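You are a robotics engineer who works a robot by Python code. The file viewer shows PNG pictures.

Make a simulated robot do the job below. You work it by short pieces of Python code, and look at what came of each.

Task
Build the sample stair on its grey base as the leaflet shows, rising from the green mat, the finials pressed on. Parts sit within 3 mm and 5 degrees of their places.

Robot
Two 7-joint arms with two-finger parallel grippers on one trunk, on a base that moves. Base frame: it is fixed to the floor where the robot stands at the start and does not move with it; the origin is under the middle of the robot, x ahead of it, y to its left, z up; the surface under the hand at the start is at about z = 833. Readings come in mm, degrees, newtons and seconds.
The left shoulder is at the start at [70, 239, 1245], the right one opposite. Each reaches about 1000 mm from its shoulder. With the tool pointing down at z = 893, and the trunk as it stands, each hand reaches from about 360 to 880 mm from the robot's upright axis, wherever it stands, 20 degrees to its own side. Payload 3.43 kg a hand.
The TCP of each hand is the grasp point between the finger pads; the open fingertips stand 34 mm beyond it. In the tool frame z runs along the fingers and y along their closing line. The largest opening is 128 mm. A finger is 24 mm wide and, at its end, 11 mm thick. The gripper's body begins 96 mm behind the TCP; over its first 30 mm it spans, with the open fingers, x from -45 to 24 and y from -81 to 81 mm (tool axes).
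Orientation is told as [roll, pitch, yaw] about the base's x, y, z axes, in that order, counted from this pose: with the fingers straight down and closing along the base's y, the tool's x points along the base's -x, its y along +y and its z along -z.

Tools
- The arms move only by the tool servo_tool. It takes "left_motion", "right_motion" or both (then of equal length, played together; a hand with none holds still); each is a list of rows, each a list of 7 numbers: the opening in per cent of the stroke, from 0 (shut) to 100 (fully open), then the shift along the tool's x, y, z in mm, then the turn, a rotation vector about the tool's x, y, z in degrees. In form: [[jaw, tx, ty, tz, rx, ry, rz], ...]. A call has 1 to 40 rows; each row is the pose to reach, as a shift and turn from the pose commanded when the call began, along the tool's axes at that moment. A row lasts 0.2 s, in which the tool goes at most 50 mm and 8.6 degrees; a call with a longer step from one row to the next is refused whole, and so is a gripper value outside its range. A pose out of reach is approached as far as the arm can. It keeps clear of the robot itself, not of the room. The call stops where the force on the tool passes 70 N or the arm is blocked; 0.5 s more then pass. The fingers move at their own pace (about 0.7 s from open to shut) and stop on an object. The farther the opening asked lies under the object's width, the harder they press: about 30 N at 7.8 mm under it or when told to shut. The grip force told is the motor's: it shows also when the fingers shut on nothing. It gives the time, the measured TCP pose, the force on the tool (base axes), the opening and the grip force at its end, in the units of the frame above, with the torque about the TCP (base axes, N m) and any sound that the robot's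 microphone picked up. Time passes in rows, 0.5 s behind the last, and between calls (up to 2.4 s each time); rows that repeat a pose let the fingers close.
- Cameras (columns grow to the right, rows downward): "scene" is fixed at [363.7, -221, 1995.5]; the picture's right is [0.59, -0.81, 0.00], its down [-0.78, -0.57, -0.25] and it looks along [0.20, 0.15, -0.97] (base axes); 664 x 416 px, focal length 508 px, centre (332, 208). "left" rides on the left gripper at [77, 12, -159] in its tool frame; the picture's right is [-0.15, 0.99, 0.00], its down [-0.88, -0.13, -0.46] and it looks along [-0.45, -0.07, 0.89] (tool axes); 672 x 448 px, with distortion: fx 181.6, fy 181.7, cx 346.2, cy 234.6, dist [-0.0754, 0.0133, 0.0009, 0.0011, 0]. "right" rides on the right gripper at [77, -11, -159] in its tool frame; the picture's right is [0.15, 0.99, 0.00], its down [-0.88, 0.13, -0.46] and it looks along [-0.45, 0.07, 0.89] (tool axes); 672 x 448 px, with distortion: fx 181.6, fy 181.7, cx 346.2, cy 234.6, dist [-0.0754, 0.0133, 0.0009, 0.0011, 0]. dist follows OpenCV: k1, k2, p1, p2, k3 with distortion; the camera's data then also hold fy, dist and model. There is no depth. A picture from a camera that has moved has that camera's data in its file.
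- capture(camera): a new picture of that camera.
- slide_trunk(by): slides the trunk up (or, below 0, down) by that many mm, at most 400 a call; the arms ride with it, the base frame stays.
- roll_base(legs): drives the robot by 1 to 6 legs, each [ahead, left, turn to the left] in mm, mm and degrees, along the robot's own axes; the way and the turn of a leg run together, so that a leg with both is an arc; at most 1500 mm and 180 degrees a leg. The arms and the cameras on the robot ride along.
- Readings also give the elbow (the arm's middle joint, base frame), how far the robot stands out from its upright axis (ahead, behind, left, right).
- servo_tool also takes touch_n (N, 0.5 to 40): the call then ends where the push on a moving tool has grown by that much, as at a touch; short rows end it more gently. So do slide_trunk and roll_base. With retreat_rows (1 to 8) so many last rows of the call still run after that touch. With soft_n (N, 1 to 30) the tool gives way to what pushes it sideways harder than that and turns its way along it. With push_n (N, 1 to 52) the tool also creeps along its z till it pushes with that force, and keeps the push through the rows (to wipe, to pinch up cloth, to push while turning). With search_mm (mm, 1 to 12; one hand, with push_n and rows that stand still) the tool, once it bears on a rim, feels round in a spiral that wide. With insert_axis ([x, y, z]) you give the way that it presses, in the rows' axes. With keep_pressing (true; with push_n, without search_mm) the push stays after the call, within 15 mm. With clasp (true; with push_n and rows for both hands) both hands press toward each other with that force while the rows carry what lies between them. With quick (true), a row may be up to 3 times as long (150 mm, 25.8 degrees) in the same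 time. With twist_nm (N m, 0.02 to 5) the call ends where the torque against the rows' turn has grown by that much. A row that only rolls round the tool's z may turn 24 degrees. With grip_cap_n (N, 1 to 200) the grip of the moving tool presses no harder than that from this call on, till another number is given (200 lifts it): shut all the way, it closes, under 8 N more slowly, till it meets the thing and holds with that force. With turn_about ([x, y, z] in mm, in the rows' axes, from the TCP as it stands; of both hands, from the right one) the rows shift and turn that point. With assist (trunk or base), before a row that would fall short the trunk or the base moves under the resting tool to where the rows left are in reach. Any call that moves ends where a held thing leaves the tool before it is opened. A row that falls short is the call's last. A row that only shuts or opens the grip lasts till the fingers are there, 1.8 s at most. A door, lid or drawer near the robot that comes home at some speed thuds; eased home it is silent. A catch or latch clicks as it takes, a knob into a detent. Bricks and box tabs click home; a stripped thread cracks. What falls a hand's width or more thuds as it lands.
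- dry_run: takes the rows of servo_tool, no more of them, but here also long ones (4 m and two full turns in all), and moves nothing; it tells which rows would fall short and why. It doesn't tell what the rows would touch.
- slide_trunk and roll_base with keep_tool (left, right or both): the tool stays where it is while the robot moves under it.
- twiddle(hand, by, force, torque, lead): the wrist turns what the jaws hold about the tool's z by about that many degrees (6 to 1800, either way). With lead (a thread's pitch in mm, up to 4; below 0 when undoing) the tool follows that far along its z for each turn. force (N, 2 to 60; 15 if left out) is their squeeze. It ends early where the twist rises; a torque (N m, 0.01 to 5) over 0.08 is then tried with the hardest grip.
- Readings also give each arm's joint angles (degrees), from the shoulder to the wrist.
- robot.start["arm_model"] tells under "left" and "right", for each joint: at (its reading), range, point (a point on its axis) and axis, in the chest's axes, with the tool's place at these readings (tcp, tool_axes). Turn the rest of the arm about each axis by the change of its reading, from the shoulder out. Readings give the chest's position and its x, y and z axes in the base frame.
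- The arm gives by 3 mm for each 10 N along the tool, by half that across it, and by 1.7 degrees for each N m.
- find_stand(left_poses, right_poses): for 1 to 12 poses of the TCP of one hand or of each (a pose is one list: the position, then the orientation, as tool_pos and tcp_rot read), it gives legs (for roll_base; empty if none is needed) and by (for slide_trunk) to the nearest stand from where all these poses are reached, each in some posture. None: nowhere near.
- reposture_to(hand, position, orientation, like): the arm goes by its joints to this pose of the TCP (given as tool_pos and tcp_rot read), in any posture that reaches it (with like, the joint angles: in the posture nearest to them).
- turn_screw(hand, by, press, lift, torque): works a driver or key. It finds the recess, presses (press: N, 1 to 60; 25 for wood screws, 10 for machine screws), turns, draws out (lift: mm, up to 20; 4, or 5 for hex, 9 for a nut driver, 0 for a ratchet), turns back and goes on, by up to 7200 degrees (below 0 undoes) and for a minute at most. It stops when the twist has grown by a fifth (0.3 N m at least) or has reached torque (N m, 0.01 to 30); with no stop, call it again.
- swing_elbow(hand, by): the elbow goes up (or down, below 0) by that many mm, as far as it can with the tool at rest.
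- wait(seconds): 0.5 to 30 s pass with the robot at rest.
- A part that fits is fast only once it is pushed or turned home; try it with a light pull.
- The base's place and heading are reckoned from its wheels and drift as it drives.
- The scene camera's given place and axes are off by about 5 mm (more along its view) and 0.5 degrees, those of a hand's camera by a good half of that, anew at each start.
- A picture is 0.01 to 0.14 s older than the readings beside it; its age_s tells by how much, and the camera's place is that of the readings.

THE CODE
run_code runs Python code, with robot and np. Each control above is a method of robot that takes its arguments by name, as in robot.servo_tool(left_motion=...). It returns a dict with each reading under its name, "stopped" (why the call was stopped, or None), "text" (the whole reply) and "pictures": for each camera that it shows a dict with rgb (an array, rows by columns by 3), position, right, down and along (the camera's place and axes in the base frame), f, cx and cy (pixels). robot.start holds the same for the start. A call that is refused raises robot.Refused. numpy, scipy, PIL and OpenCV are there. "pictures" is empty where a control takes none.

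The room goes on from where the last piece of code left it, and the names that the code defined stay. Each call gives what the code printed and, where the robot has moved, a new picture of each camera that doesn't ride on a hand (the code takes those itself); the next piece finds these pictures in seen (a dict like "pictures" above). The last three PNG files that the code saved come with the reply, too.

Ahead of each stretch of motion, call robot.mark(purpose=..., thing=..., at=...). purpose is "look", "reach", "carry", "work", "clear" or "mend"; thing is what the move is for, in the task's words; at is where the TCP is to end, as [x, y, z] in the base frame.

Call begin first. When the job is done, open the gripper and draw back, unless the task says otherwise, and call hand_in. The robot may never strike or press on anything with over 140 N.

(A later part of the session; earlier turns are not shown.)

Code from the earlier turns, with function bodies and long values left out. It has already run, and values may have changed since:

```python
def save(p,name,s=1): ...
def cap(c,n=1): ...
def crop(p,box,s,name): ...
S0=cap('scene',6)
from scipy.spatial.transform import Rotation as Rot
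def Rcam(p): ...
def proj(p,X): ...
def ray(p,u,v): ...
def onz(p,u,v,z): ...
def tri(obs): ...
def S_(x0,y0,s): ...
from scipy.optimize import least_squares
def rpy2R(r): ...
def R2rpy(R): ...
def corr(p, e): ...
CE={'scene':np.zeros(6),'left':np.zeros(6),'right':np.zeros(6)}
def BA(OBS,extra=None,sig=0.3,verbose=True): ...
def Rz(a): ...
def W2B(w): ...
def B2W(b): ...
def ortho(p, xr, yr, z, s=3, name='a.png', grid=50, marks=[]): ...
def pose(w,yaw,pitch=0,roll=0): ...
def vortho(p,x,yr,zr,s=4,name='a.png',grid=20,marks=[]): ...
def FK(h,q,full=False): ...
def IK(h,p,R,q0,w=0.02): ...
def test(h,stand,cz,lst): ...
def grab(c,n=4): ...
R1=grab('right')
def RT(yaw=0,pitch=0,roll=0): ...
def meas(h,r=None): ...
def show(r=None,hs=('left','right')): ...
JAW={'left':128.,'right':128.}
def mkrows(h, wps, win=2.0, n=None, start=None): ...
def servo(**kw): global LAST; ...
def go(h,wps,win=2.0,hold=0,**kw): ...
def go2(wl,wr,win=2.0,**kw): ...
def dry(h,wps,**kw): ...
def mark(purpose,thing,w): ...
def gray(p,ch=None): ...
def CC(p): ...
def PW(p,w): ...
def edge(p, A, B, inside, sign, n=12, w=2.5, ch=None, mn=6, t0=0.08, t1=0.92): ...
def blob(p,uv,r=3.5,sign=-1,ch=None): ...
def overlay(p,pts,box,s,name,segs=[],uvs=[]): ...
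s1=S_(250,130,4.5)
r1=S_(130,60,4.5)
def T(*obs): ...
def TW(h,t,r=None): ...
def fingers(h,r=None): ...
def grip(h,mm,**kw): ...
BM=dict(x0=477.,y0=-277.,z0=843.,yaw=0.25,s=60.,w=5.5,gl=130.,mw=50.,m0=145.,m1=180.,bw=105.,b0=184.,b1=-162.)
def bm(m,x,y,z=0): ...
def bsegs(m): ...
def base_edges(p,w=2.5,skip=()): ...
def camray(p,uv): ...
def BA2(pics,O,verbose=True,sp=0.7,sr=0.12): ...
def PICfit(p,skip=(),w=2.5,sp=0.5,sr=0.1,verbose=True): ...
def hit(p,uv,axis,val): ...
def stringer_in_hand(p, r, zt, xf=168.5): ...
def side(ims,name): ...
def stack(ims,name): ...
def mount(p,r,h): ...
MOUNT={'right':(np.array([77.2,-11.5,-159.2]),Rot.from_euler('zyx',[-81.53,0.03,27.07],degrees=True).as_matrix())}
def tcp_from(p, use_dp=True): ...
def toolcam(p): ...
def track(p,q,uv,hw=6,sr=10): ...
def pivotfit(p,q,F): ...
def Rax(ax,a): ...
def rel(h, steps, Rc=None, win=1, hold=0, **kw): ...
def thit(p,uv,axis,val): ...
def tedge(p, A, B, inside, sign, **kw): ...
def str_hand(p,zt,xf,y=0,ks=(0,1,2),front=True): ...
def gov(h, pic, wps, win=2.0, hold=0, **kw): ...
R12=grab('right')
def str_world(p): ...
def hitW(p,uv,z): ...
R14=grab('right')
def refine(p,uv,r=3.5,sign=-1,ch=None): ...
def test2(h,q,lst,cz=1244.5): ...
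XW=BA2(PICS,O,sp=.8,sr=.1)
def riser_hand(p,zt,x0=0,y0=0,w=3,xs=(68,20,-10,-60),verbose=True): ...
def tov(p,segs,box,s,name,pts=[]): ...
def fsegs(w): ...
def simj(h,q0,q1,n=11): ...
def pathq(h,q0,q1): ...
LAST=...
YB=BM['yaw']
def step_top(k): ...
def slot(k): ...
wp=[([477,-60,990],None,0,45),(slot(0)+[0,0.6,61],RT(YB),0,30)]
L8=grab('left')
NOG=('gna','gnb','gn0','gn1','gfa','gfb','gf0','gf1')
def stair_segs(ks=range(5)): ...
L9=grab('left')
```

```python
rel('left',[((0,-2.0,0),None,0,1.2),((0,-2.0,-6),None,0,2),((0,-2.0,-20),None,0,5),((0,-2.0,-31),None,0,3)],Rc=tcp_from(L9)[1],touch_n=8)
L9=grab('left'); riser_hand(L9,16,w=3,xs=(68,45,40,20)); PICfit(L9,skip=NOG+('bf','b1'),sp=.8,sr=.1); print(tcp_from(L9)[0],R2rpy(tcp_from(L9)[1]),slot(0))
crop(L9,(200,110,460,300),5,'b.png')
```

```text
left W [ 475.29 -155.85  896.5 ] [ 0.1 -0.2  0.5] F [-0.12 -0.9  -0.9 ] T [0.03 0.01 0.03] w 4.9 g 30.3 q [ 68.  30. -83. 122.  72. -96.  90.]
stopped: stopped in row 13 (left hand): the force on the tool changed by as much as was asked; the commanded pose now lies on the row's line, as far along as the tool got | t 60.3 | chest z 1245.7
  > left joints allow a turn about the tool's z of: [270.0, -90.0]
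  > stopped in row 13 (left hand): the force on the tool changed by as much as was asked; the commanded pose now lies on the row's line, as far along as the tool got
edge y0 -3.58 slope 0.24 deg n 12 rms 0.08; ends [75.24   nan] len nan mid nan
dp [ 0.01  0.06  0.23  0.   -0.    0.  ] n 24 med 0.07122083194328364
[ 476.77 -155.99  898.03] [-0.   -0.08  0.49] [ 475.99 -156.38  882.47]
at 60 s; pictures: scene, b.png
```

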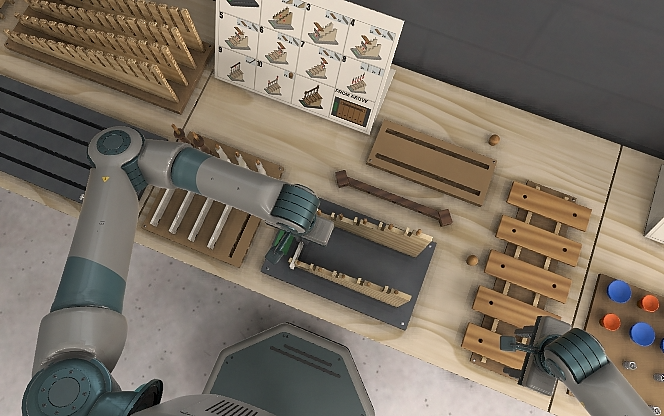

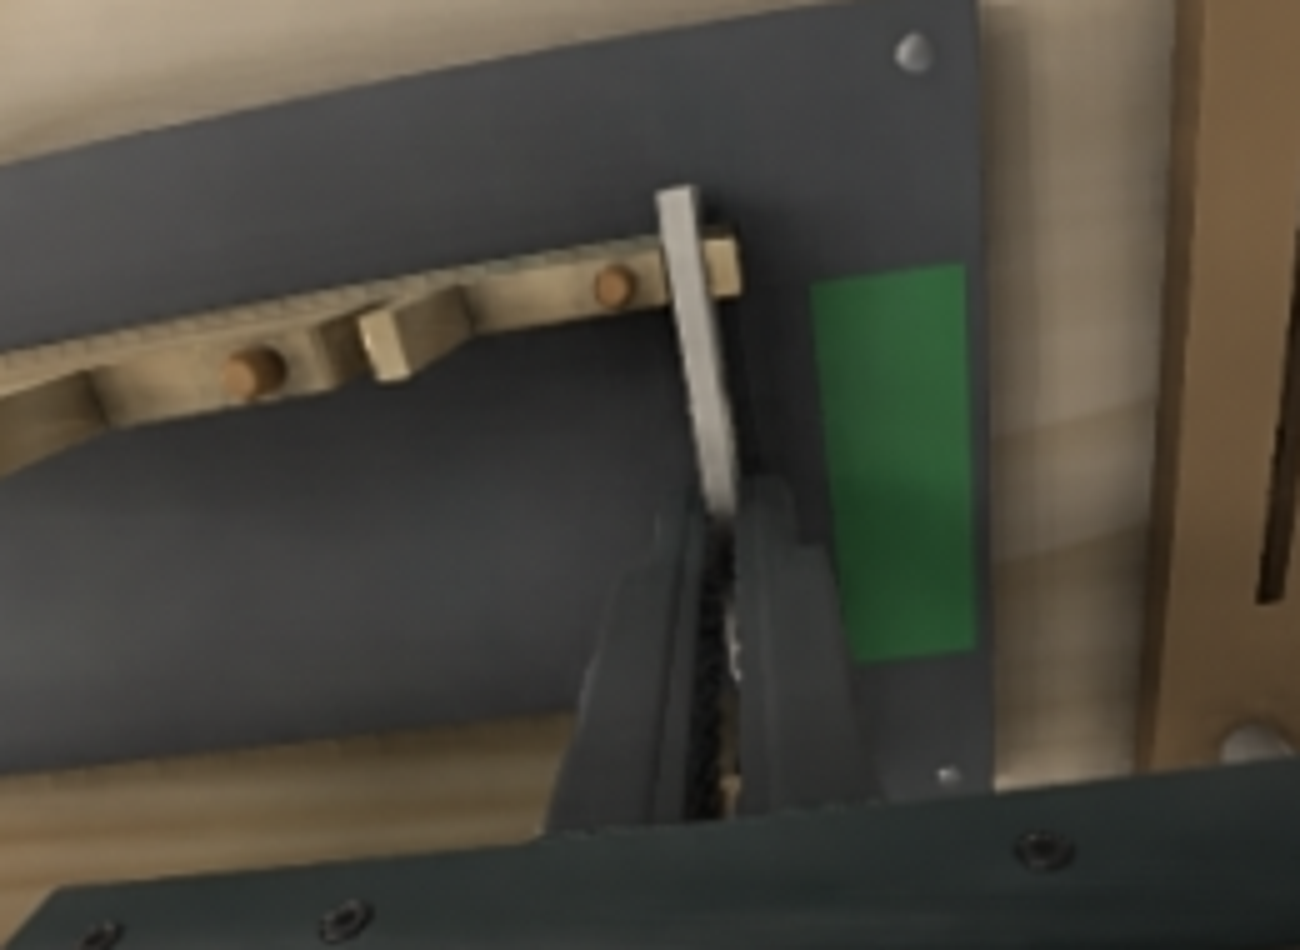

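```python
print('rack screw',*T((S0,*s1(1008,1037)),(R1,*r1(409,103)),(R14,640.5/2,316/2)))
print('rack corner',*T((S0,*s1(1228,1137)),(R1,*r1(162,56))))
print(tcp_from(R14)[0],R2rpy(tcp_from(R14)[1]))
def tread_hand(p,zt,x0=0,y0=0,verbose=True,r=5.5):
    tcam=toolcam(p); H=[]
    for s in (1,-1):
        uv,pk=blob(p,proj(tcam,np.array([x0+60*s,y0,zt])),r=r+(1.5 if s>0 else 0)); H.append(thit(p,uv,2,zt))
    H=np.array(H); d=H[0]-H[1]
    if verbose: print('holes',H[0],H[1],'mid',H.mean(0),'dist %.2f ang %.2f'%(np.linalg.norm(d),np.degrees(np.arctan2(d[1],d[0]))))
    return H
H=tread_hand(R14,tcp_from(R14)[0][2]-845.5)
crop(R14,(300,110,460,280),7,'a.png')
vortho(R14,415+87.5*2-28,(-770,-540),(810,870),5,'b.png',grid=10)
```

```text
rack screw [ 370.54 -603.93  828.73] [ 0.3  0.1  0.1 -0.2  0.4 -0.3]
rack corner [ 366.17 -715.3   828.99] [-0.2  0.2 -0.1  0.3]
[ 412.85 -657.32  933.73] [  0.06   0.18 -89.6 ]
holes [57.81  1.8  88.23] [-62.71   2.15  88.23] mid [-2.45  1.98 88.23] dist 120.52 ang -0.17
at 60 s; pictures: a.png, b.png
```

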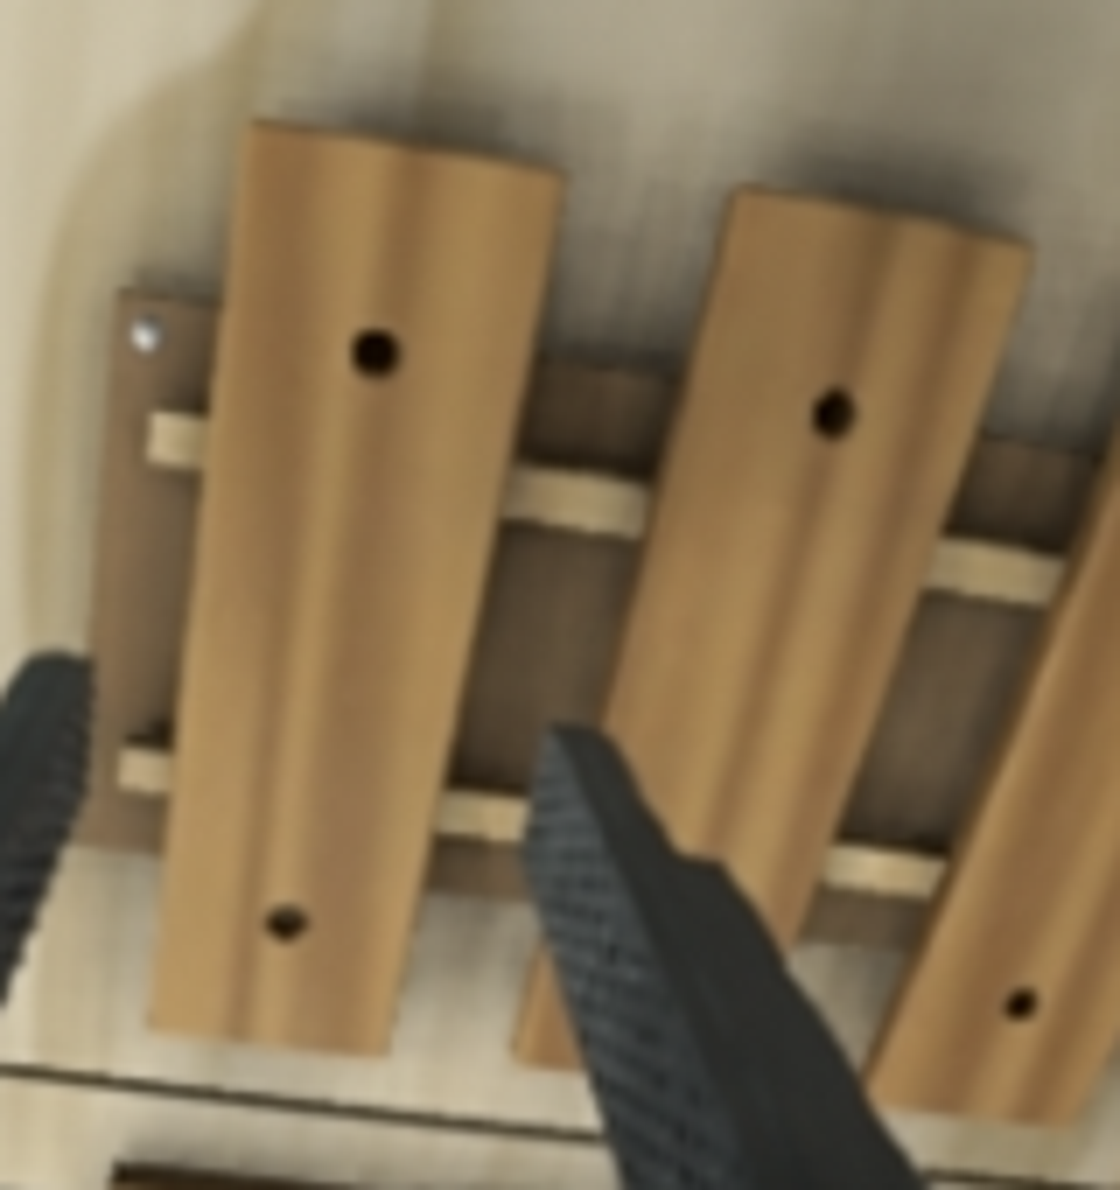

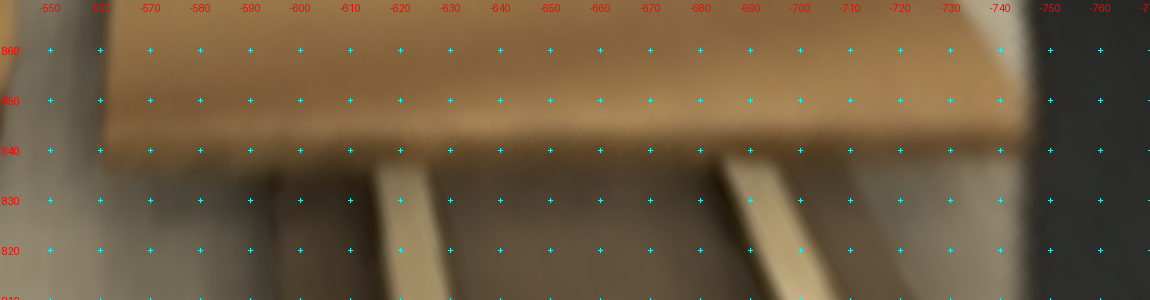

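```python
def riser_at(k): return np.array([450.4,-12.65,879.5])+Rz(YB)@[0,48.0*k,0]
def wps_from(h,pic,wps,win=2.0,n=None): return mkrows(h,wps,win,n,start=tcp_from(pic))
def gov2(pl,wl,pr,wr,win=2.0,same=True,**kw):
    a=wps_from('left',pl,wl,win); b=wps_from('right',pr,wr,win); n=max(len(a),len(b))
    if same: a=wps_from('left',pl,wl,win,n); b=wps_from('right',pr,wr,win,n)
    else: a+= [a[-1]]*(n-len(a)); b+=[b[-1]]*(n-len(b))
    r=servo(left_motion=a,right_motion=b,**kw); show(r); return r
mark('clear','first riser',[476,-156,945])
grip('left',22)
R15=grab('right'); H=tread_hand(R15,tcp_from(R15)[0][2]-845.5); pt,Rt=tcp_from(R15); c=pt+Rt@H.mean(0); print(c)
mark('reach','first tread (right hand) and second riser (left hand)',[c[0],c[1],868])
p,R=tcp_from(L9); g=riser_at(1)
gov2(L9,[(p+[0,0,48],RT(YB),24,25),(g+[0,0,58],None,24,42),(g,None,24,22)],R15,[([c[0],c[1],868],RT(-89.45),68,20)],same=False)
R16=grab('right'); L10=grab('left'); H=tread_hand(R16,22.5); riser_hand(L10,15,w=4); crop(R16,(220,60,460,300),4,'a.png')
```

```text
left W [ 475.12 -156.12  896.6 ] [ 0.2 -0.1  0.5] F [-0.27 -0.24  0.3 ] T [-0.01 -0.01  0.03] w 22.1 g 0.1 q [ 68.  29. -83. 122.  72. -96.  90.]
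stopped: None | t 60.6 | chest z 1245.8
  > left joints allow a turn about the tool's z of: [270.0, -90.0]
holes [57.82  1.35 88.27] [-62.79   1.81  88.27] mid [-2.48  1.58 88.27] dist 120.62 ang -0.22
[ 415.01 -660.32  845.49]
left W [448.55  35.24 878.  ] [-0.   0.4  0.4] F [ 0.17  0.27 -0.4 ] T [ 0.01  0.02 -0.03] w 24.3 g 0.0 q [ 63.  58. -81. 130.  71. -88.  71.]
right W [ 416.22 -659.97  867.7 ] [  0.   -0.4 -89.7] F [-0.66 -0.56  0.2 ] T [ 0.01 -0.   -0.01] w 67.8 g 0.1 q [  97.   76. -125.  128. -107.   67.  -35.]
stopped: None | t 64.2 | chest z 1246.1
  > left joints allow a turn about the tool's z of: [250.0, -100.0]
  > right joints allow a turn about the tool's z of: [210.0, -140.0]
holes [60.74 -0.95 22.5 ] [-58.99  -0.68  22.5 ] mid [ 0.88 -0.82 22.5 ] dist 119.73 ang -0.13
edge y0 -3.79 slope 0.20 deg n 12 rms 0.08; ends [74.64   nan] len nan mid nan
at 64 s; pictures: scene, a.png
```

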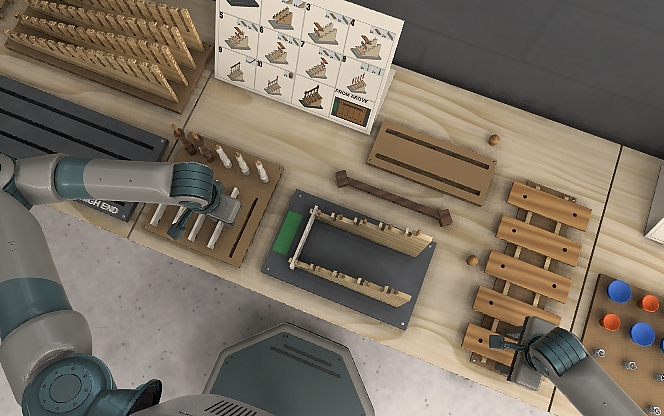

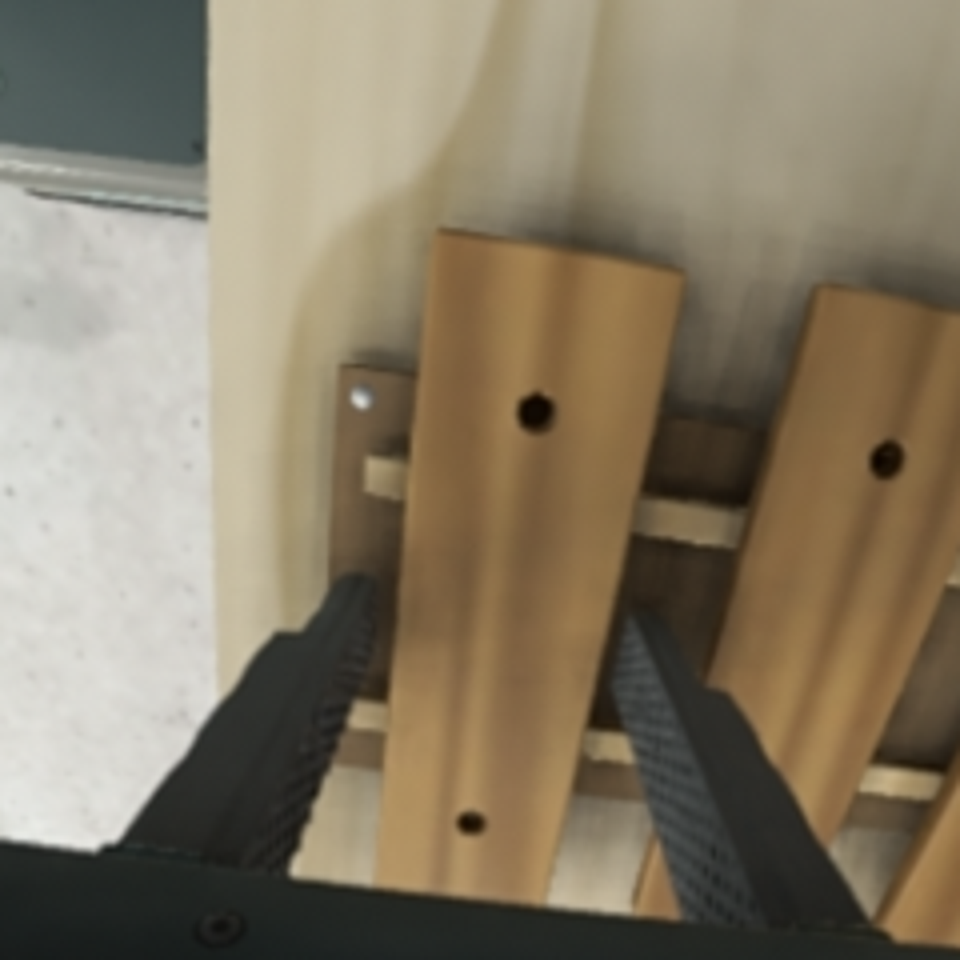

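```python
OB={}
def box(name,lo,hi): OB[name]=(np.minimum(lo,hi).astype(float),np.maximum(lo,hi).astype(float))
def bbox(name,lo,hi): box(name,bm(BM,*lo),bm(BM,*hi))
box('table',(322,-1500,700),(940,900,826)); bbox('base',(-105,-164,-18),(105,184,0))
for k in range(5):
    for sx in (-1,1):
        bbox('str%d%d'%(k,sx),(sx*60-5,129.6-52*k,0),(sx*60+5,77.6-52*k,step_top(k)))
        bbox('dow%d%d'%(k,sx),(sx*60-4,111.6-52*k,0),(sx*60+4,103.6-52*k,step_top(k)+(26 if sx>0 else 8)))
    box('riserR%d'%k,riser_at(k)+[-75,-3,-46],riser_at(k)+[75,3,-15])
    box('treadR%d'%k,(386+87.5*k,-754,837),(444+87.5*k,-560,846))
    box('postR%d'%k,(562,-12.6+48*k-12,830),(587,-12.6+48*k+12,970 if k<3 else 995))
box('rail',(620,-462,826),(668,-160,852)); box('fin1',(558,-540,826),(584,-512,866)); box('srack',(703,-512,826),(832,-218,841)); box('leaflet',(770,-205,826),(930,215,1200))
del OB['riserR0']
def boxpts(lo,hi,st=8):
    ax=[np.linspace(a,b,max(2,int(abs(b-a)/st)+2)) for a,b in zip(lo,hi)]
    G=np.stack(np.meshgrid(*ax,indexing='ij'),-1); m=np.zeros(G.shape[:3],bool); m[[0,-1]]=1; m[:,[0,-1]]=1; m[:,:,[0,-1]]=1
    return G[m]
def gripper_pts(h,w):
    P_=[boxpts((-45,-81,-126),(24,81,-96)),boxpts((-50,-85,-175),(45,85,-126),15),boxpts((-55,-55,-300),(55,55,-175),15),boxpts(MOUNT[h][0]-[18,20,30],MOUNT[h][0]+[22,20,8])]
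    for s in (-1,1): P_+=[boxpts((-12,s*w/2,12),(12,s*(w/2+11),34)),boxpts((-13,s*w/2,-96),(13,s*(w/2+20),12))]
    return np.vstack(P_)
def check(h,wps,start,held=None,w=None,skip=(),win=2.0,top=4):
    rows=np.array(mkrows(h,wps,win,start=start)); p0,R0_=start; rows=np.vstack([[JAW[h]/1.28,0,0,0,0,0,0],rows]); best={}
    for t in np.arange(0,len(rows)-1+1e-6,0.25):
        i=min(int(t),len(rows)-2); r=rows[i]+(rows[i+1]-rows[i])*(t-i)
        p=p0+R0_@r[1:4]; R=R0_@Rot.from_rotvec(np.radians(r[4:])).as_matrix()
        sets={'hand':gripper_pts(h,w or r[0]*1.28)}
        if held is not None: sets['held']=held
        for nm,pts in sets.items():
            Wp=p+pts@R.T
            for k,(lo,hi) in OB.items():
                if k in skip: continue
                d=np.linalg.norm(np.maximum(0,np.maximum(lo-Wp,Wp-hi)),axis=1).min()
                if d<best.get((nm,k),(1e9,))[0]: best[(nm,k)]=(round(d,1),t)
    print(len(rows)-1,'rows;',sorted(((float(v[0]),float(v[1]),k) for k,v in best.items()))[:top])
grip('right',0)
R17=grab('right'); H=tread_hand(R17,22.5)
def dowel_mid(k): return bm(BM,0,129.6-22-52*k,step_top(k))
def tread_path(k,p):
    g=dowel_mid(k); hz=g[2]+26+5+30.5
    w=[(p+[0,0,28],None,0,16),([(p[0]+476)/2,-600,1040],RT(-60),0,45),([476,-480,1120],RT(-15),0,45)]
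    if k<4: w+=[([476.5,-345,1122],RT(YB),0,45),([g[0],g[1],hz+48],None,0,42)]
    else: w+=[([g[0],g[1],hz+36],RT(YB),0,35)]
    return w+[([g[0],g[1],hz],None,0,16)]
TREAD=boxpts((-94,-28,22.5),(94,28,30.5))
del OB['treadR0']
st=tcp_from(R17); wp=tread_path(0,st[0]); check('right',wp,st,TREAD,w=56,top=8); dry('right',wp+[(dowel_mid(0)+[0,0,30],None,0,30)],start=st)
```

```text
right W [ 416.71 -659.27  867.  ] [  0.   -0.3 -89.7] F [-0.41  0.   -0.3 ] T [-0.05 -0.03 -0.03] w 56.3 g 29.8 q [  97.   76. -125.  128. -107.   67.  -35.]
stopped: None | t 65.1 | chest z 1246.1
  > right joints allow a turn about the tool's z of: [210.0, -140.0]
holes [60.87 -0.99 22.5 ] [-58.88  -0.7   22.5 ] mid [ 1.   -0.84 22.5 ] dist 119.75 ang -0.14
25 rows; [(2.0, 23.75, ('held', 'str1-1')), (2.0, 23.75, ('held', 'str11')), (5.0, 25.0, ('held', 'dow01')), (7.1, 0.0, ('hand', 'table')), (10.2, 0.0, ('held', 'table')), (13.0, 0.0, ('hand', 'treadR1')), (17.8, 21.5, ('held', 'dow11')), (20.0, 23.0, ('held', 'dow1-1'))]
26 every row is in reach
at 65 s; pictures: scene
```

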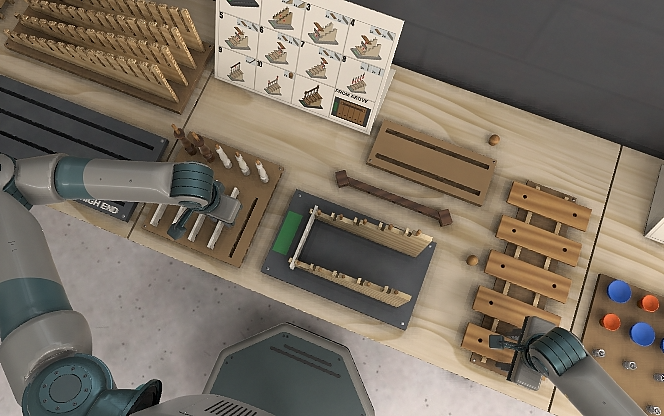

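```python
def tread_path(k,p,H):
    m=H.mean(0); g=dowel_mid(k)+[m[0],-m[1],0]; hz=g[2]+(43 if k<4 else 32)+8+m[2]
    w=[(p+[0,0,28],None,0,16),([(p[0]+476)/2,-600,1040],RT(-60),0,45),([476,-480,1120],RT(-15),0,45)]
    if k<4: w+=[([476.5,min(-345,g[1]-15),1122],RT(YB),0,45),([g[0],g[1],hz+40],None,0,42)]
    else: w+=[([g[0],g[1],hz+36],RT(YB),0,35)]
    return w+[([g[0],g[1],hz],None,0,14)]
mark('carry','first tread',dowel_mid(0)+[0,0,30.5])
gov('right',R17,tread_path(0,st[0],H))
R18=grab('right'); S18=grab('scene'); H=tread_hand(R18,22.5)
PICfit(R18,skip=NOG+('bf','b1'),sp=.8,sr=.1); pt,Rt=tcp_from(R18); print(pt,R2rpy(Rt)); print(pt+H@Rt.T); print(bm(BM,-60,107.6),bm(BM,60,107.6))
overlay(R18,[],(200,80,500,300),4.8,'a.png',segs=stair_segs(range(3))+[s[:2] for k,s in bsegs(BM).items() if k[0]!='g'],uvs=np.vstack(list(R18['edges'].values())))
```

```text
right W [ 473.29 -169.48  957.9 ] [ 0.  -0.2  0.8] F [-0.78 -0.63 -0.2 ] T [-0.   -0.02  0.02] w 56.3 g 29.7 q [  99.    5. -108.  110.  -87.   71.  -78.]
stopped: None | t 71.3 | chest z 1245.7
  > right joints allow a turn about the tool's z of: [250.0, -90.0]
holes [60.28 -1.39 22.5 ] [-59.47  -1.18  22.5 ] mid [ 0.4  -1.29 22.5 ] dist 119.74 ang -0.10
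dp [-0.44 -1.04 -0.03  0.03 -0.03 -0.01] n 9 med 0.07662452204576124
[ 473.29 -168.65  957.45] [-0.04 -0.01  0.72]
[[ 413.04 -170.81  934.95]
 [ 532.77 -169.1   934.96]]
[ 416.07 -169.05  844.57] [ 536.07 -168.3   844.57]
at 71 s; pictures: scene, a.png
```

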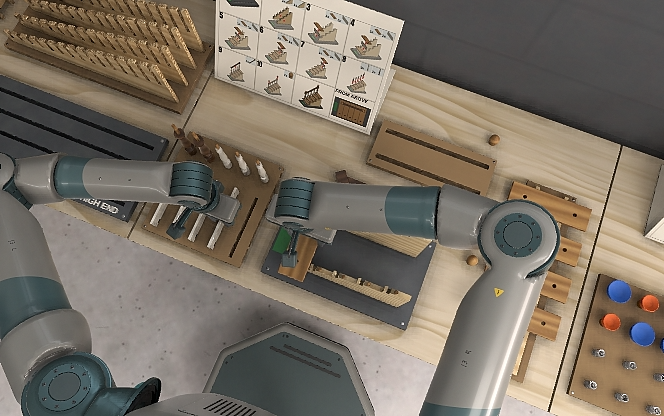

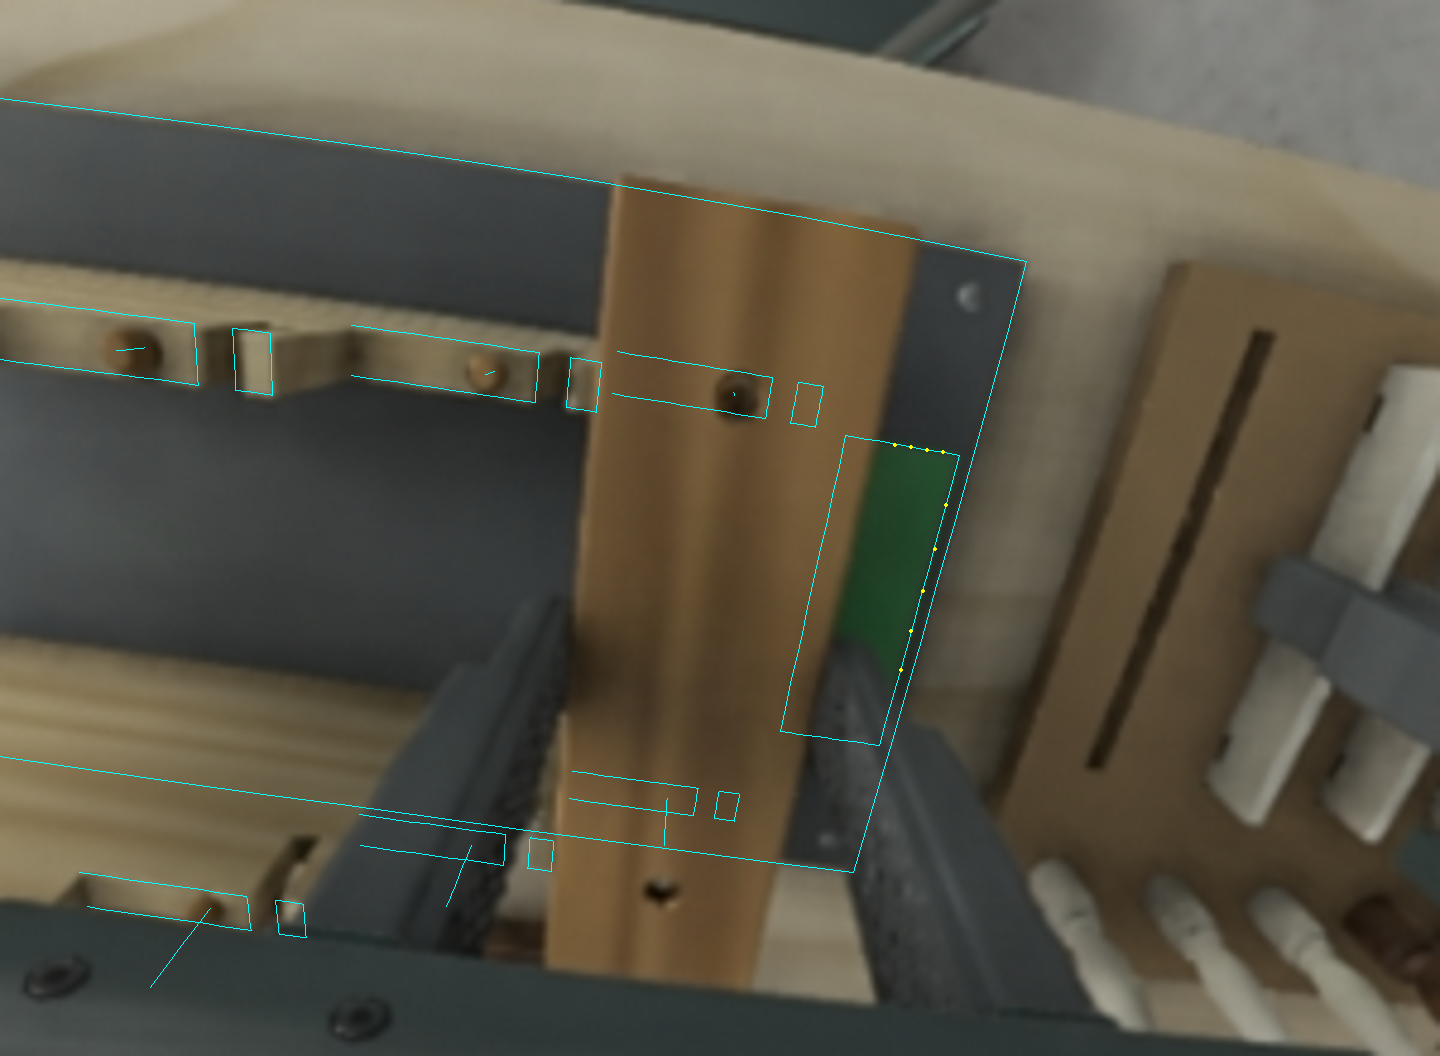

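```python
def stair_edges(ks):
    S=[]
    for k in ks:
        z=step_top(k); y=129.6-52*k
        S.append((bm(BM,-55,y-29,z),bm(BM,-55,y-48,z),(-1,0,0),1,None,4,8))
    return S
def fitpose(p,extra=[],skip=NOG+('bf',),w=2.5,sp=.8,sr=.1,verbose=True,blobs=[]):
    cw=B2W(p['position']); q0=corr(p,CE[p['cam']]); p.pop('dp',None)
    segs=list(extra)
    for k,(A,B,ins,sg) in bsegs(BM).items():
        if k in skip or (k[0]=='b' and (cw-A)@np.array(ins)<0): continue
        segs.append((A,B,ins,sg,(-.5,1,-.5) if k[0]=='m' else None,8 if k[0]=='m' else 14,8 if k[0]=='m' else 12))
    for it in range(3):
        M=[]
        for A,B,ins,sg,ch,n,mn in segs:
            uv=edge(p,A,B,ins,sg,n=n,w=w if it==0 else 1.6,ch=ch,mn=mn)
            if len(uv): M.append((W2B(A),W2B(B),camray(p,uv),uv))
        def res(x):
            q=corr(q0,x); r=[]
            for A,B,ry,uv in M:
                n=np.cross(A-q['position'],B-q['position']); n/=np.linalg.norm(n); r+=list((ry@Rcam(q)@n)*p['f']/0.25)
            for X_,uv in blobs: r+=list((proj(q,W2B(X_))-uv)/0.25)
            return np.array(r)
        def full(x):
            r=res(x); return np.r_[np.sign(r)*np.sqrt(np.log1p(r*r)),x/[sp,sp,sp,sr,sr,sr]]
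        s=least_squares(full,p.get('dp',np.zeros(6))); p['dp']=s.x
    p['uvs']=np.vstack([m[3] for m in M]) if M else np.zeros((0,2)); r=res(s.x)
    if verbose: pt,Rt=tcp_from(p); print('dp',s.x,'n',len(r),'med %.2f'%(np.median(np.abs(r))*.25),'TCP',pt,R2rpy(Rt))
def tread_ends(p,zt=22.5):
    uv=tedge(p,(95,-22,zt),(95,22,zt),(-1,0,0),1,n=6,w=3,ch=(1,0,-1),mn=5); a=np.array([thit(p,u,2,zt) for u in uv]); out=[a[:,0].mean() if len(a) else np.nan]
    for s in (-1,1):
        uv=tedge(p,(85,s*28-.8,zt),(25,s*28-.8,zt),(0,-s,0),1,n=6,w=3,ch=(1,0,-1),mn=5); a=np.array([thit(p,u,2,zt) for u in uv]); out.append(np.median(a[:,1]) if len(a) else np.nan)
    print('tread end, sides',np.array(out)); return out
tread_ends(R17); tread_ends(R18)
fitpose(R18,stair_edges([1,2,3,4]))
for k in (1,2):
    g=bm(BM,-60,107.6-52*k,step_top(k)+5); uv,pk=blob(R18,PW(R18,g),r=7,sign=1,ch=(1,-1,0)); print(k,hit(R18,uv,2,g[2])-g)
```

```text
tread end, sides [ 95.28 -29.31  26.94]
tread end, sides [ 95.49 -29.43  27.1 ]
dp [-0.32 -1.3  -0.57 -0.01 -0.08  0.03] n 40 med 0.04 TCP [ 472.94 -168.73  957.88] [-0.06 -0.06  0.66]
1 [-0.53 -1.34  0.  ]
2 [-0.29 -2.06  0.  ]
at 71 s; pictures: none, as the robot has not moved
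```

```python
def inbm(X): return (np.asarray(X)-bm(BM,0,0,0))@Rz(BM['yaw'])
for p in (L8,L9): fitpose(p,stair_edges([0,1,2]))
fitpose(R12,[],skip=NOG+('b1',))
for k in (0,1,2):
    obs=[]
    for p in (L8,L9,R12,R18):
        if (p is R18 or p is L8) and k==0: continue
        g=bm(BM,-60,107.4-52*k,step_top(k)+6); uv,pk=blob(p,PW(p,g),r=7,sign=1,ch=(1,-1,0))
        if uv is not None: obs.append((p,*uv)); print(k,inbm(hit(p,uv,2,g[2]))+[0,52*k,-step_top(k)],inbm(B2W(p['position']))[:2])
    X_,e=T(*obs); print(' tri',inbm(X_)+[0,52*k,-step_top(k)],e)
side([overlay(L9,[bm(BM,-60,107.6,step_top(0)+z) for z in (0,8)],(305,150,355,185),14,None,segs=stair_segs([0])),overlay(R18,[bm(BM,-60,107.6-52,step_top(1)+z) for z in (0,8)],(280,140,330,175),14,None,segs=stair_segs([1]))],'a.png')
```

```text
dp [-0.69  0.58 -0.42 -0.11 -0.08 -0.04] n 70 med 0.09 TCP [ 476.98 -158.29  942.26] [-0.02 -0.01  0.43]
dp [-0.2  -0.25  0.43 -0.04  0.    0.04] n 63 med 0.08 TCP [ 476.67 -156.17  897.77] [ 0.02 -0.12  0.45]
dp [-0.23  0.11 -0.18  0.01 -0.06  0.03] n 56 med 0.09 TCP [ 536.26 -318.23  992.11] [ -0.2    1.19 -89.83]
0 [-60.12 106.2    6.  ] [-76.83 131.62]
0 [-59.13 106.45   6.  ] [48.78 31.64]
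 tri [-59.77 106.39   5.12] [ 0.4  0.2 -0.2  0.3]
1 [-60.16 106.51   6.  ] [-76.48 130.18]
1 [-60.24 106.11   6.  ] [-76.83 131.62]
1 [-59.11 106.38   6.  ] [48.78 31.64]
1 [-60.65 106.48   6.  ] [-79.07  96.35]
 tri [-60.1  106.15   5.07] [ 0.  -0.   0.7 -0.1 -0.5  0.3 -0.2  0.5]
2 [-59.95 105.96   6.  ] [-76.48 130.18]
2 [-59.88 105.25   6.  ] [-76.83 131.62]
2 [-59.39 107.1    6.  ] [48.78 31.64]
2 [-60.44 106.17   6.  ] [-79.07  96.35]
 tri [-59.98 106.62   6.5 ] [ 0.2 -0.   0.9 -0.2 -0.8  0.5  0.2  0.7]
at 71 s; pictures: a.png
```

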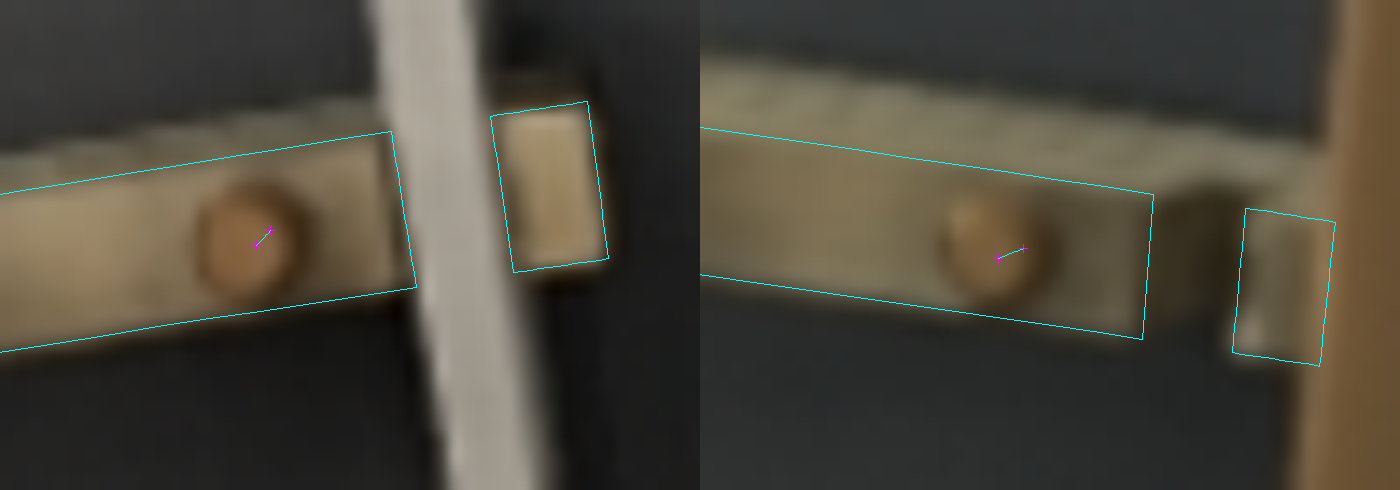

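```python
def dowel_mid(k): return bm(BM,0,106.6-52*k,step_top(k))
HT=np.array([[60.95,-1.05,22.5],[-58.85,-0.78,22.5]])
def tread_err(p,k,H):
    pt,Rt=tcp_from(p); Hw=pt+H@Rt.T; d=dowel_mid(k)-Hw.mean(0); a=YB-np.degrees(np.arctan2(*(Hw[1]-Hw[0])[1::-1]))
    print('need shift',d[:2],'yaw %.2f'%a,'bottom over step %.1f'%(-d[2]-8),'tilt',R2rpy(Rt)[:2]); return d,a
d,a=tread_err(R18,0,HT)
rel('right',[((d[0],d[1]+.8,-3),Rax('z',a),0,3),((d[0],d[1]+.8,d[2]+8+29),None,0,5)],Rc=tcp_from(R18)[1],touch_n=3)
R19=grab('right'); fitpose(R19,stair_edges([1,2,3,4])); tread_ends(R19); d,a=tread_err(R19,0,HT)
```

```text
need shift [4.15 0.01] yaw -0.43 bottom over step 44.9 tilt [-0.06 -0.06]
right W [ 478.44 -165.83  942.6 ] [-0.1 -0.1  0.4] F [ 0.44 -0.32 -1.2 ] T [ 0.   -0.02  0.01] w 56.3 g 30.3 q [  98.    5. -109.  108.  -89.   70.  -78.]
stopped: None | t 72.9 | chest z 1245.7
  > right joints allow a turn about the tool's z of: [250.0, -90.0]
dp [-0.52  0.08 -0.42  0.02 -0.07  0.01] n 44 med 0.05 TCP [ 478.11 -166.93  941.92] [-0.11 -0.09  0.19]
tread end, sides [ 95.73 -29.35  27.11]
need shift [-1.02 -1.78] yaw 0.04 bottom over step 29.0 tilt [-0.11 -0.09]
at 73 s; pictures: scene
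```

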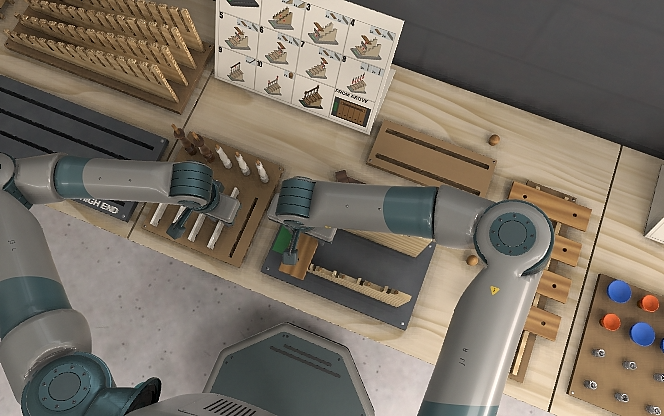

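```python
rel('right',[((-.6,-1.3,-1.5),None,0,1.5),((-.6,-1.3,-9),None,0,2.5),((-.6,-1.3,-19),None,0,4),((-.6,-1.3,-34),None,0,2.8)],Rc=tcp_from(R19)[1],touch_n=7)
R20=grab('right'); fitpose(R20,stair_edges([1,2,3,4])); tread_ends(R20); d,a=tread_err(R20,0,HT); tread_hand(R20,22.5); crop(R20,(200,80,500,300),4,'a.png')
```

```text
right W [ 476.69 -167.86  914.8 ] [-0.1 -0.1  0.4] F [0.15 0.17 0.7 ] T [-0.01  0.02  0.03] w 56.3 g 30.1 q [  95.    4. -111.  108.  -92.   69.  -77.]
stopped: stopped in row 14 (right hand): the force on the tool changed by as much as was asked; the commanded pose now lies on the row's line, as far along as the tool got | t 76.2 | chest z 1245.5
  > right joints allow a turn about the tool's z of: [250.0, -90.0]
  > stopped in row 14 (right hand): the force on the tool changed by as much as was asked; the commanded pose now lies on the row's line, as far along as the tool got
dp [ 0.67  0.23 -1.21  0.17  0.03  0.03] n 43 med 0.10 TCP [ 477.04 -168.68  914.11] [0.04 0.06 0.21]
tread end, sides [ 95.8  -29.33  27.23]
need shift [ 0.11 -0.1 ] yaw 0.02 bottom over step 1.1 tilt [0.04 0.06]
holes [61.07 -0.92 22.5 ] [-58.96   1.32  22.5 ] mid [ 1.06  0.2  22.5 ] dist 120.06 ang -1.07
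at 76 s; pictures: scene, a.png
```

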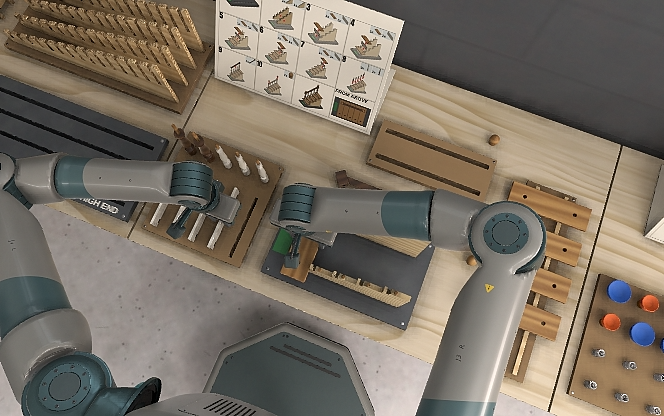

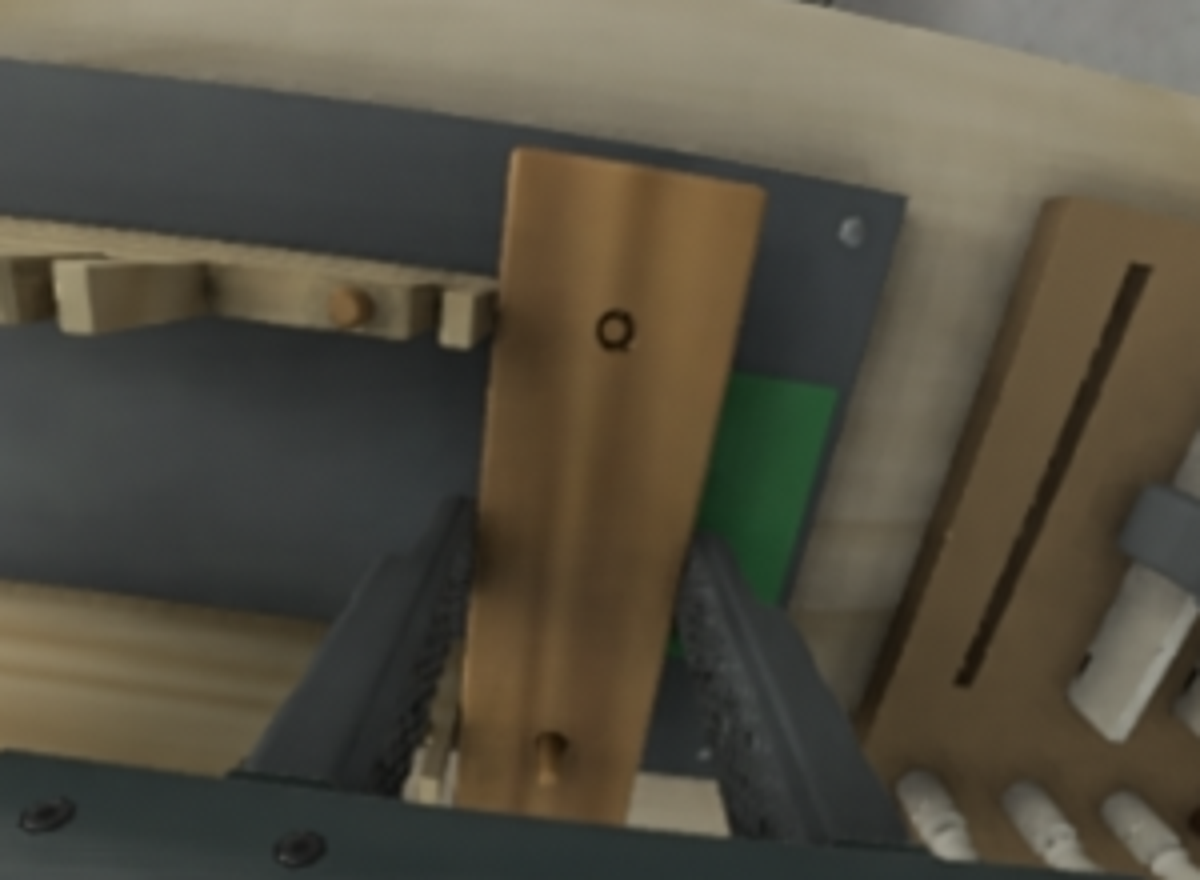

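```python
def grip2(l,r):
    x=servo(left_motion=[[l/1.28,0,0,0,0,0,0]],right_motion=[[r/1.28,0,0,0,0,0,0]]); show(x); return x
def add_riser(k): bbox('riser%d'%k,(-75,116.9-52*k,step_top(k)-38),(75,122.9-52*k,step_top(k)))
def add_tread(k): bbox('tread%d'%k,(-94,78.6-52*k,step_top(k)),(94,134.6-52*k,step_top(k)+9))
add_riser(0); add_tread(0)
def tread_at(k):
    a,b=XW['t%dL'%(k+1)],XW['t%dR'%(k+1)]; c=(a+b)/2; return np.array([c[0]+.5,c[1]-.5,868.5]),np.degrees(np.arctan2(b[0]-a[0],a[1]-b[1]))
def back_to_tread(k,p):
    g,yw=tread_at(k); w=[(p+[0,0,42],RT(YB),70,20)]
    if p[1]>-330: w+=[([476.5,min(-335,p[1]),1112],None,72,45)]
    w+=[([478,-480,1112],RT(-15),74,45),([(g[0]+476)/2,-600,1030],RT(-60),74,45),(g+[0,0,55],RT(-90+yw),74,45),(g,None,74,20)]
    return w
def riser_path(k,p,zt=16,xo=0.2):
    g=slot(k)+[xo,0.35,38+zt+6]
    w=[(p+[0,0,22],None,0,14),([462,min(p[1],-12)-40,max(p[2]+70,g[2]-10-38*k*0.6)],RT(YB),0,40)] if k>0 else []
    return w+[(g+[0,0,32],RT(YB),0,40),(g,None,0,14)]
def sep(pl,wl,pr,wr,win=2.0):
    n=max(len(wps_from('left',pl,wl)),len(wps_from('right',pr,wr))); out=[]
    from scipy.spatial import cKDTree
    A=np.array(wps_from('left',pl,wl,win,n)); B=np.array(wps_from('right',pr,wr,win,n)); sl,sr=tcp_from(pl),tcp_from(pr)
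    for a,b in zip(A,B):
        Pa=sl[0]+sl[1]@a[1:4]+gripper_pts('left',a[0]*1.28)@(sl[1]@Rot.from_rotvec(np.radians(a[4:])).as_matrix()).T
        Pb=sr[0]+sr[1]@b[1:4]+gripper_pts('right',b[0]*1.28)@(sr[1]@Rot.from_rotvec(np.radians(b[4:])).as_matrix()).T
        out.append(cKDTree(Pa).query(Pb)[0].min())
    print('hand gap',np.round(out))
RISER=boxpts((-75,-3,15),(75,3,54))
mark('clear','first tread',[477,-169,955])
grip2(0,70); del OB['riserR1']
L11=grab('left'); riser_hand(L11,15,xs=(68,45,40,20)); R21=grab('right'); fitpose(R21,stair_edges([1,2,3,4]))
wl=riser_path(1,tcp_from(L11)[0],15); wr=back_to_tread(1,tcp_from(R21)[0])
check('left',wl,tcp_from(L11),RISER,w=6,top=6); check('right',wr,tcp_from(R21),top=6); sep(L11,wl,R21,wr)
dry('left',wl,start=tcp_from(L11)); dry('right',wr,start=tcp_from(R21))
```

```text
left W [449.72  37.01 877.5 ] [-0.4  0.5  0.4] F [-0.08 -3.59 -0.2 ] T [-0.1  -0.    0.04] w 5.0 g 29.8 q [ 63.  58. -81. 130.  71. -88.  71.]
right W [ 476.95 -168.86  914.4 ] [ 0.  -0.4  0.3] F [ 0.17 -0.15  0.6 ] T [-0.02  0.01  0.03] w 70.1 g 0.0 q [  95.    5. -111.  108.  -92.   69.  -77.]
stopped: None | t 76.8 | chest z 1245.6
  > left joints allow a turn about the tool's z of: [250.0, -100.0]
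  > right joints allow a turn about the tool's z of: [250.0, -90.0]
edge y0 -3.52 slope -0.07 deg n 12 rms 0.09; ends [75.1  nan] len nan mid nan
dp [ 0.13 -0.13  0.04  0.04  0.02  0.01] n 42 med 0.05 TCP [ 476.52 -169.47  913.89] [ 0.12 -0.42  0.17]
13 rows; [(0.0, 0.0, ('held', 'table')), (5.0, 13.0, ('held', 'str1-1')), (5.0, 13.0, ('held', 'str11')), (5.7, 13.0, ('held', 'dow1-1')), (5.7, 13.0, ('held', 'dow11')), (17.7, 0.0, ('hand', 'table'))]
25 rows; [(6.1, 0.0, ('hand', 'tread0')), (6.6, 23.5, ('hand', 'treadR1')), (8.5, 25.0, ('hand', 'table')), (10.9, 25.0, ('hand', 'treadR2')), (18.5, 0.75, ('hand', 'riser0')), (33.3, 0.0, ('hand', 'dow21'))]
hand gap [ 37.  37.  47.  67.  97. 125. 150. 171. 191. 208. 228. 237. 233. 230. 231. 235. 239. 237. 239. 247. 258. 264. 265. 267. 267.]
13 left hand would fall short: row 6, 7, 8, 9, 10, 11, 12, 13 (row 6: the arm would meet the other arm; short by 13.0 mm and 0.0 degrees; the last pose is in reach with the trunk moved by -300.0 mm; with assist the robot looks for a place from which the rows are in reach)
25 every row is in reach
at 77 s; pictures: scene
```

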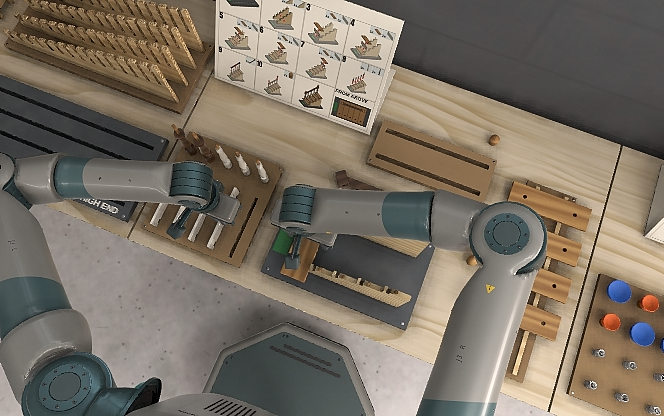

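```python
def dry2(pl,wl,pr,wr):
    n=max(len(wps_from('left',pl,wl)),len(wps_from('right',pr,wr)))
    t=robot.dry_run(left_motion=wps_from('left',pl,wl,2.0,n),right_motion=wps_from('right',pr,wr,2.0,n))['text']; print(n,t); return 'every row is in reach' in t
def riser_err(p,k,zt):
    c,ends=riser_hand(p,zt,xs=(68,45,40,20)); pt,Rt=tcp_from(p)
    cen=pt+Rt@[ends[0]-75.1,np.polyval(c,45)+3.2,zt+38]; d=slot(k)-cen; a=YB-R2rpy(Rt)[2]
    print('need shift',d[:2],'yaw %.2f'%a,'bottom over step %.1f'%(-d[2]),'tilt',R2rpy(Rt)[:2]); return d,a
wl[0]=(wl[0][0]+[0,-1,0],)+wl[0][1:]
if dry2(L11,wl,R21,wr):
    mark('carry','second riser (left hand); the right hand reaches for the second tread',slot(1)+[0,0,15])
    gov2(L11,wl,R21,wr)
    L12=grab('left'); R22=grab('right'); fitpose(L12,stair_edges([1,2,3,4])); d,a=riser_err(L12,1,15); tread_hand(R22,22.5)
    overlay(L12,[],(200,110,460,300),5,'a.png',segs=stair_segs(range(1,4))+[s[:2] for k,s in bsegs(BM).items() if k[0]!='g'],uvs=L12['uvs'])
```

```text
25 every row is in reach
left W [ 475.82 -208.8   978.8 ] [0.1 0.1 0.4] F [ 0.05  0.19 -0.1 ] T [-0.   -0.01 -0.01] w 5.0 g 29.9 q [ 81.  22. -85. 121.  84. -96.  98.]
right W [ 500.69 -653.49  867.1 ] [ -0.4   0.2 -89.7] F [ 0.73 -0.39 -0.3 ] T [-0.04  0.    0.03] w 73.2 g 0.1 q [  95.   67. -120.  115.  -99.   66.  -40.]
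stopped: None | t 83.0 | chest z 1246.6
  > left joints allow a turn about the tool's z of: [270.0, -70.0]
  > right joints allow a turn about the tool's z of: [210.0, -130.0]
dp [ 0.31  0.44  0.14 -0.05  0.02  0.  ] n 74 med 0.08 TCP [ 475.79 -209.51  978.81] [ 0.1  -0.04  0.49]
edge y0 -3.49 slope -0.10 deg n 12 rms 0.08; ends [75.2  nan] len nan mid nan
need shift [0.58 1.41] yaw -0.13 bottom over step 5.3 tilt [ 0.1  -0.04]
holes [58.41  0.1  22.5 ] [-61.99   0.99  22.5 ] mid [-1.79  0.54 22.5 ] dist 120.41 ang -0.42
at 83 s; pictures: scene, a.png
```

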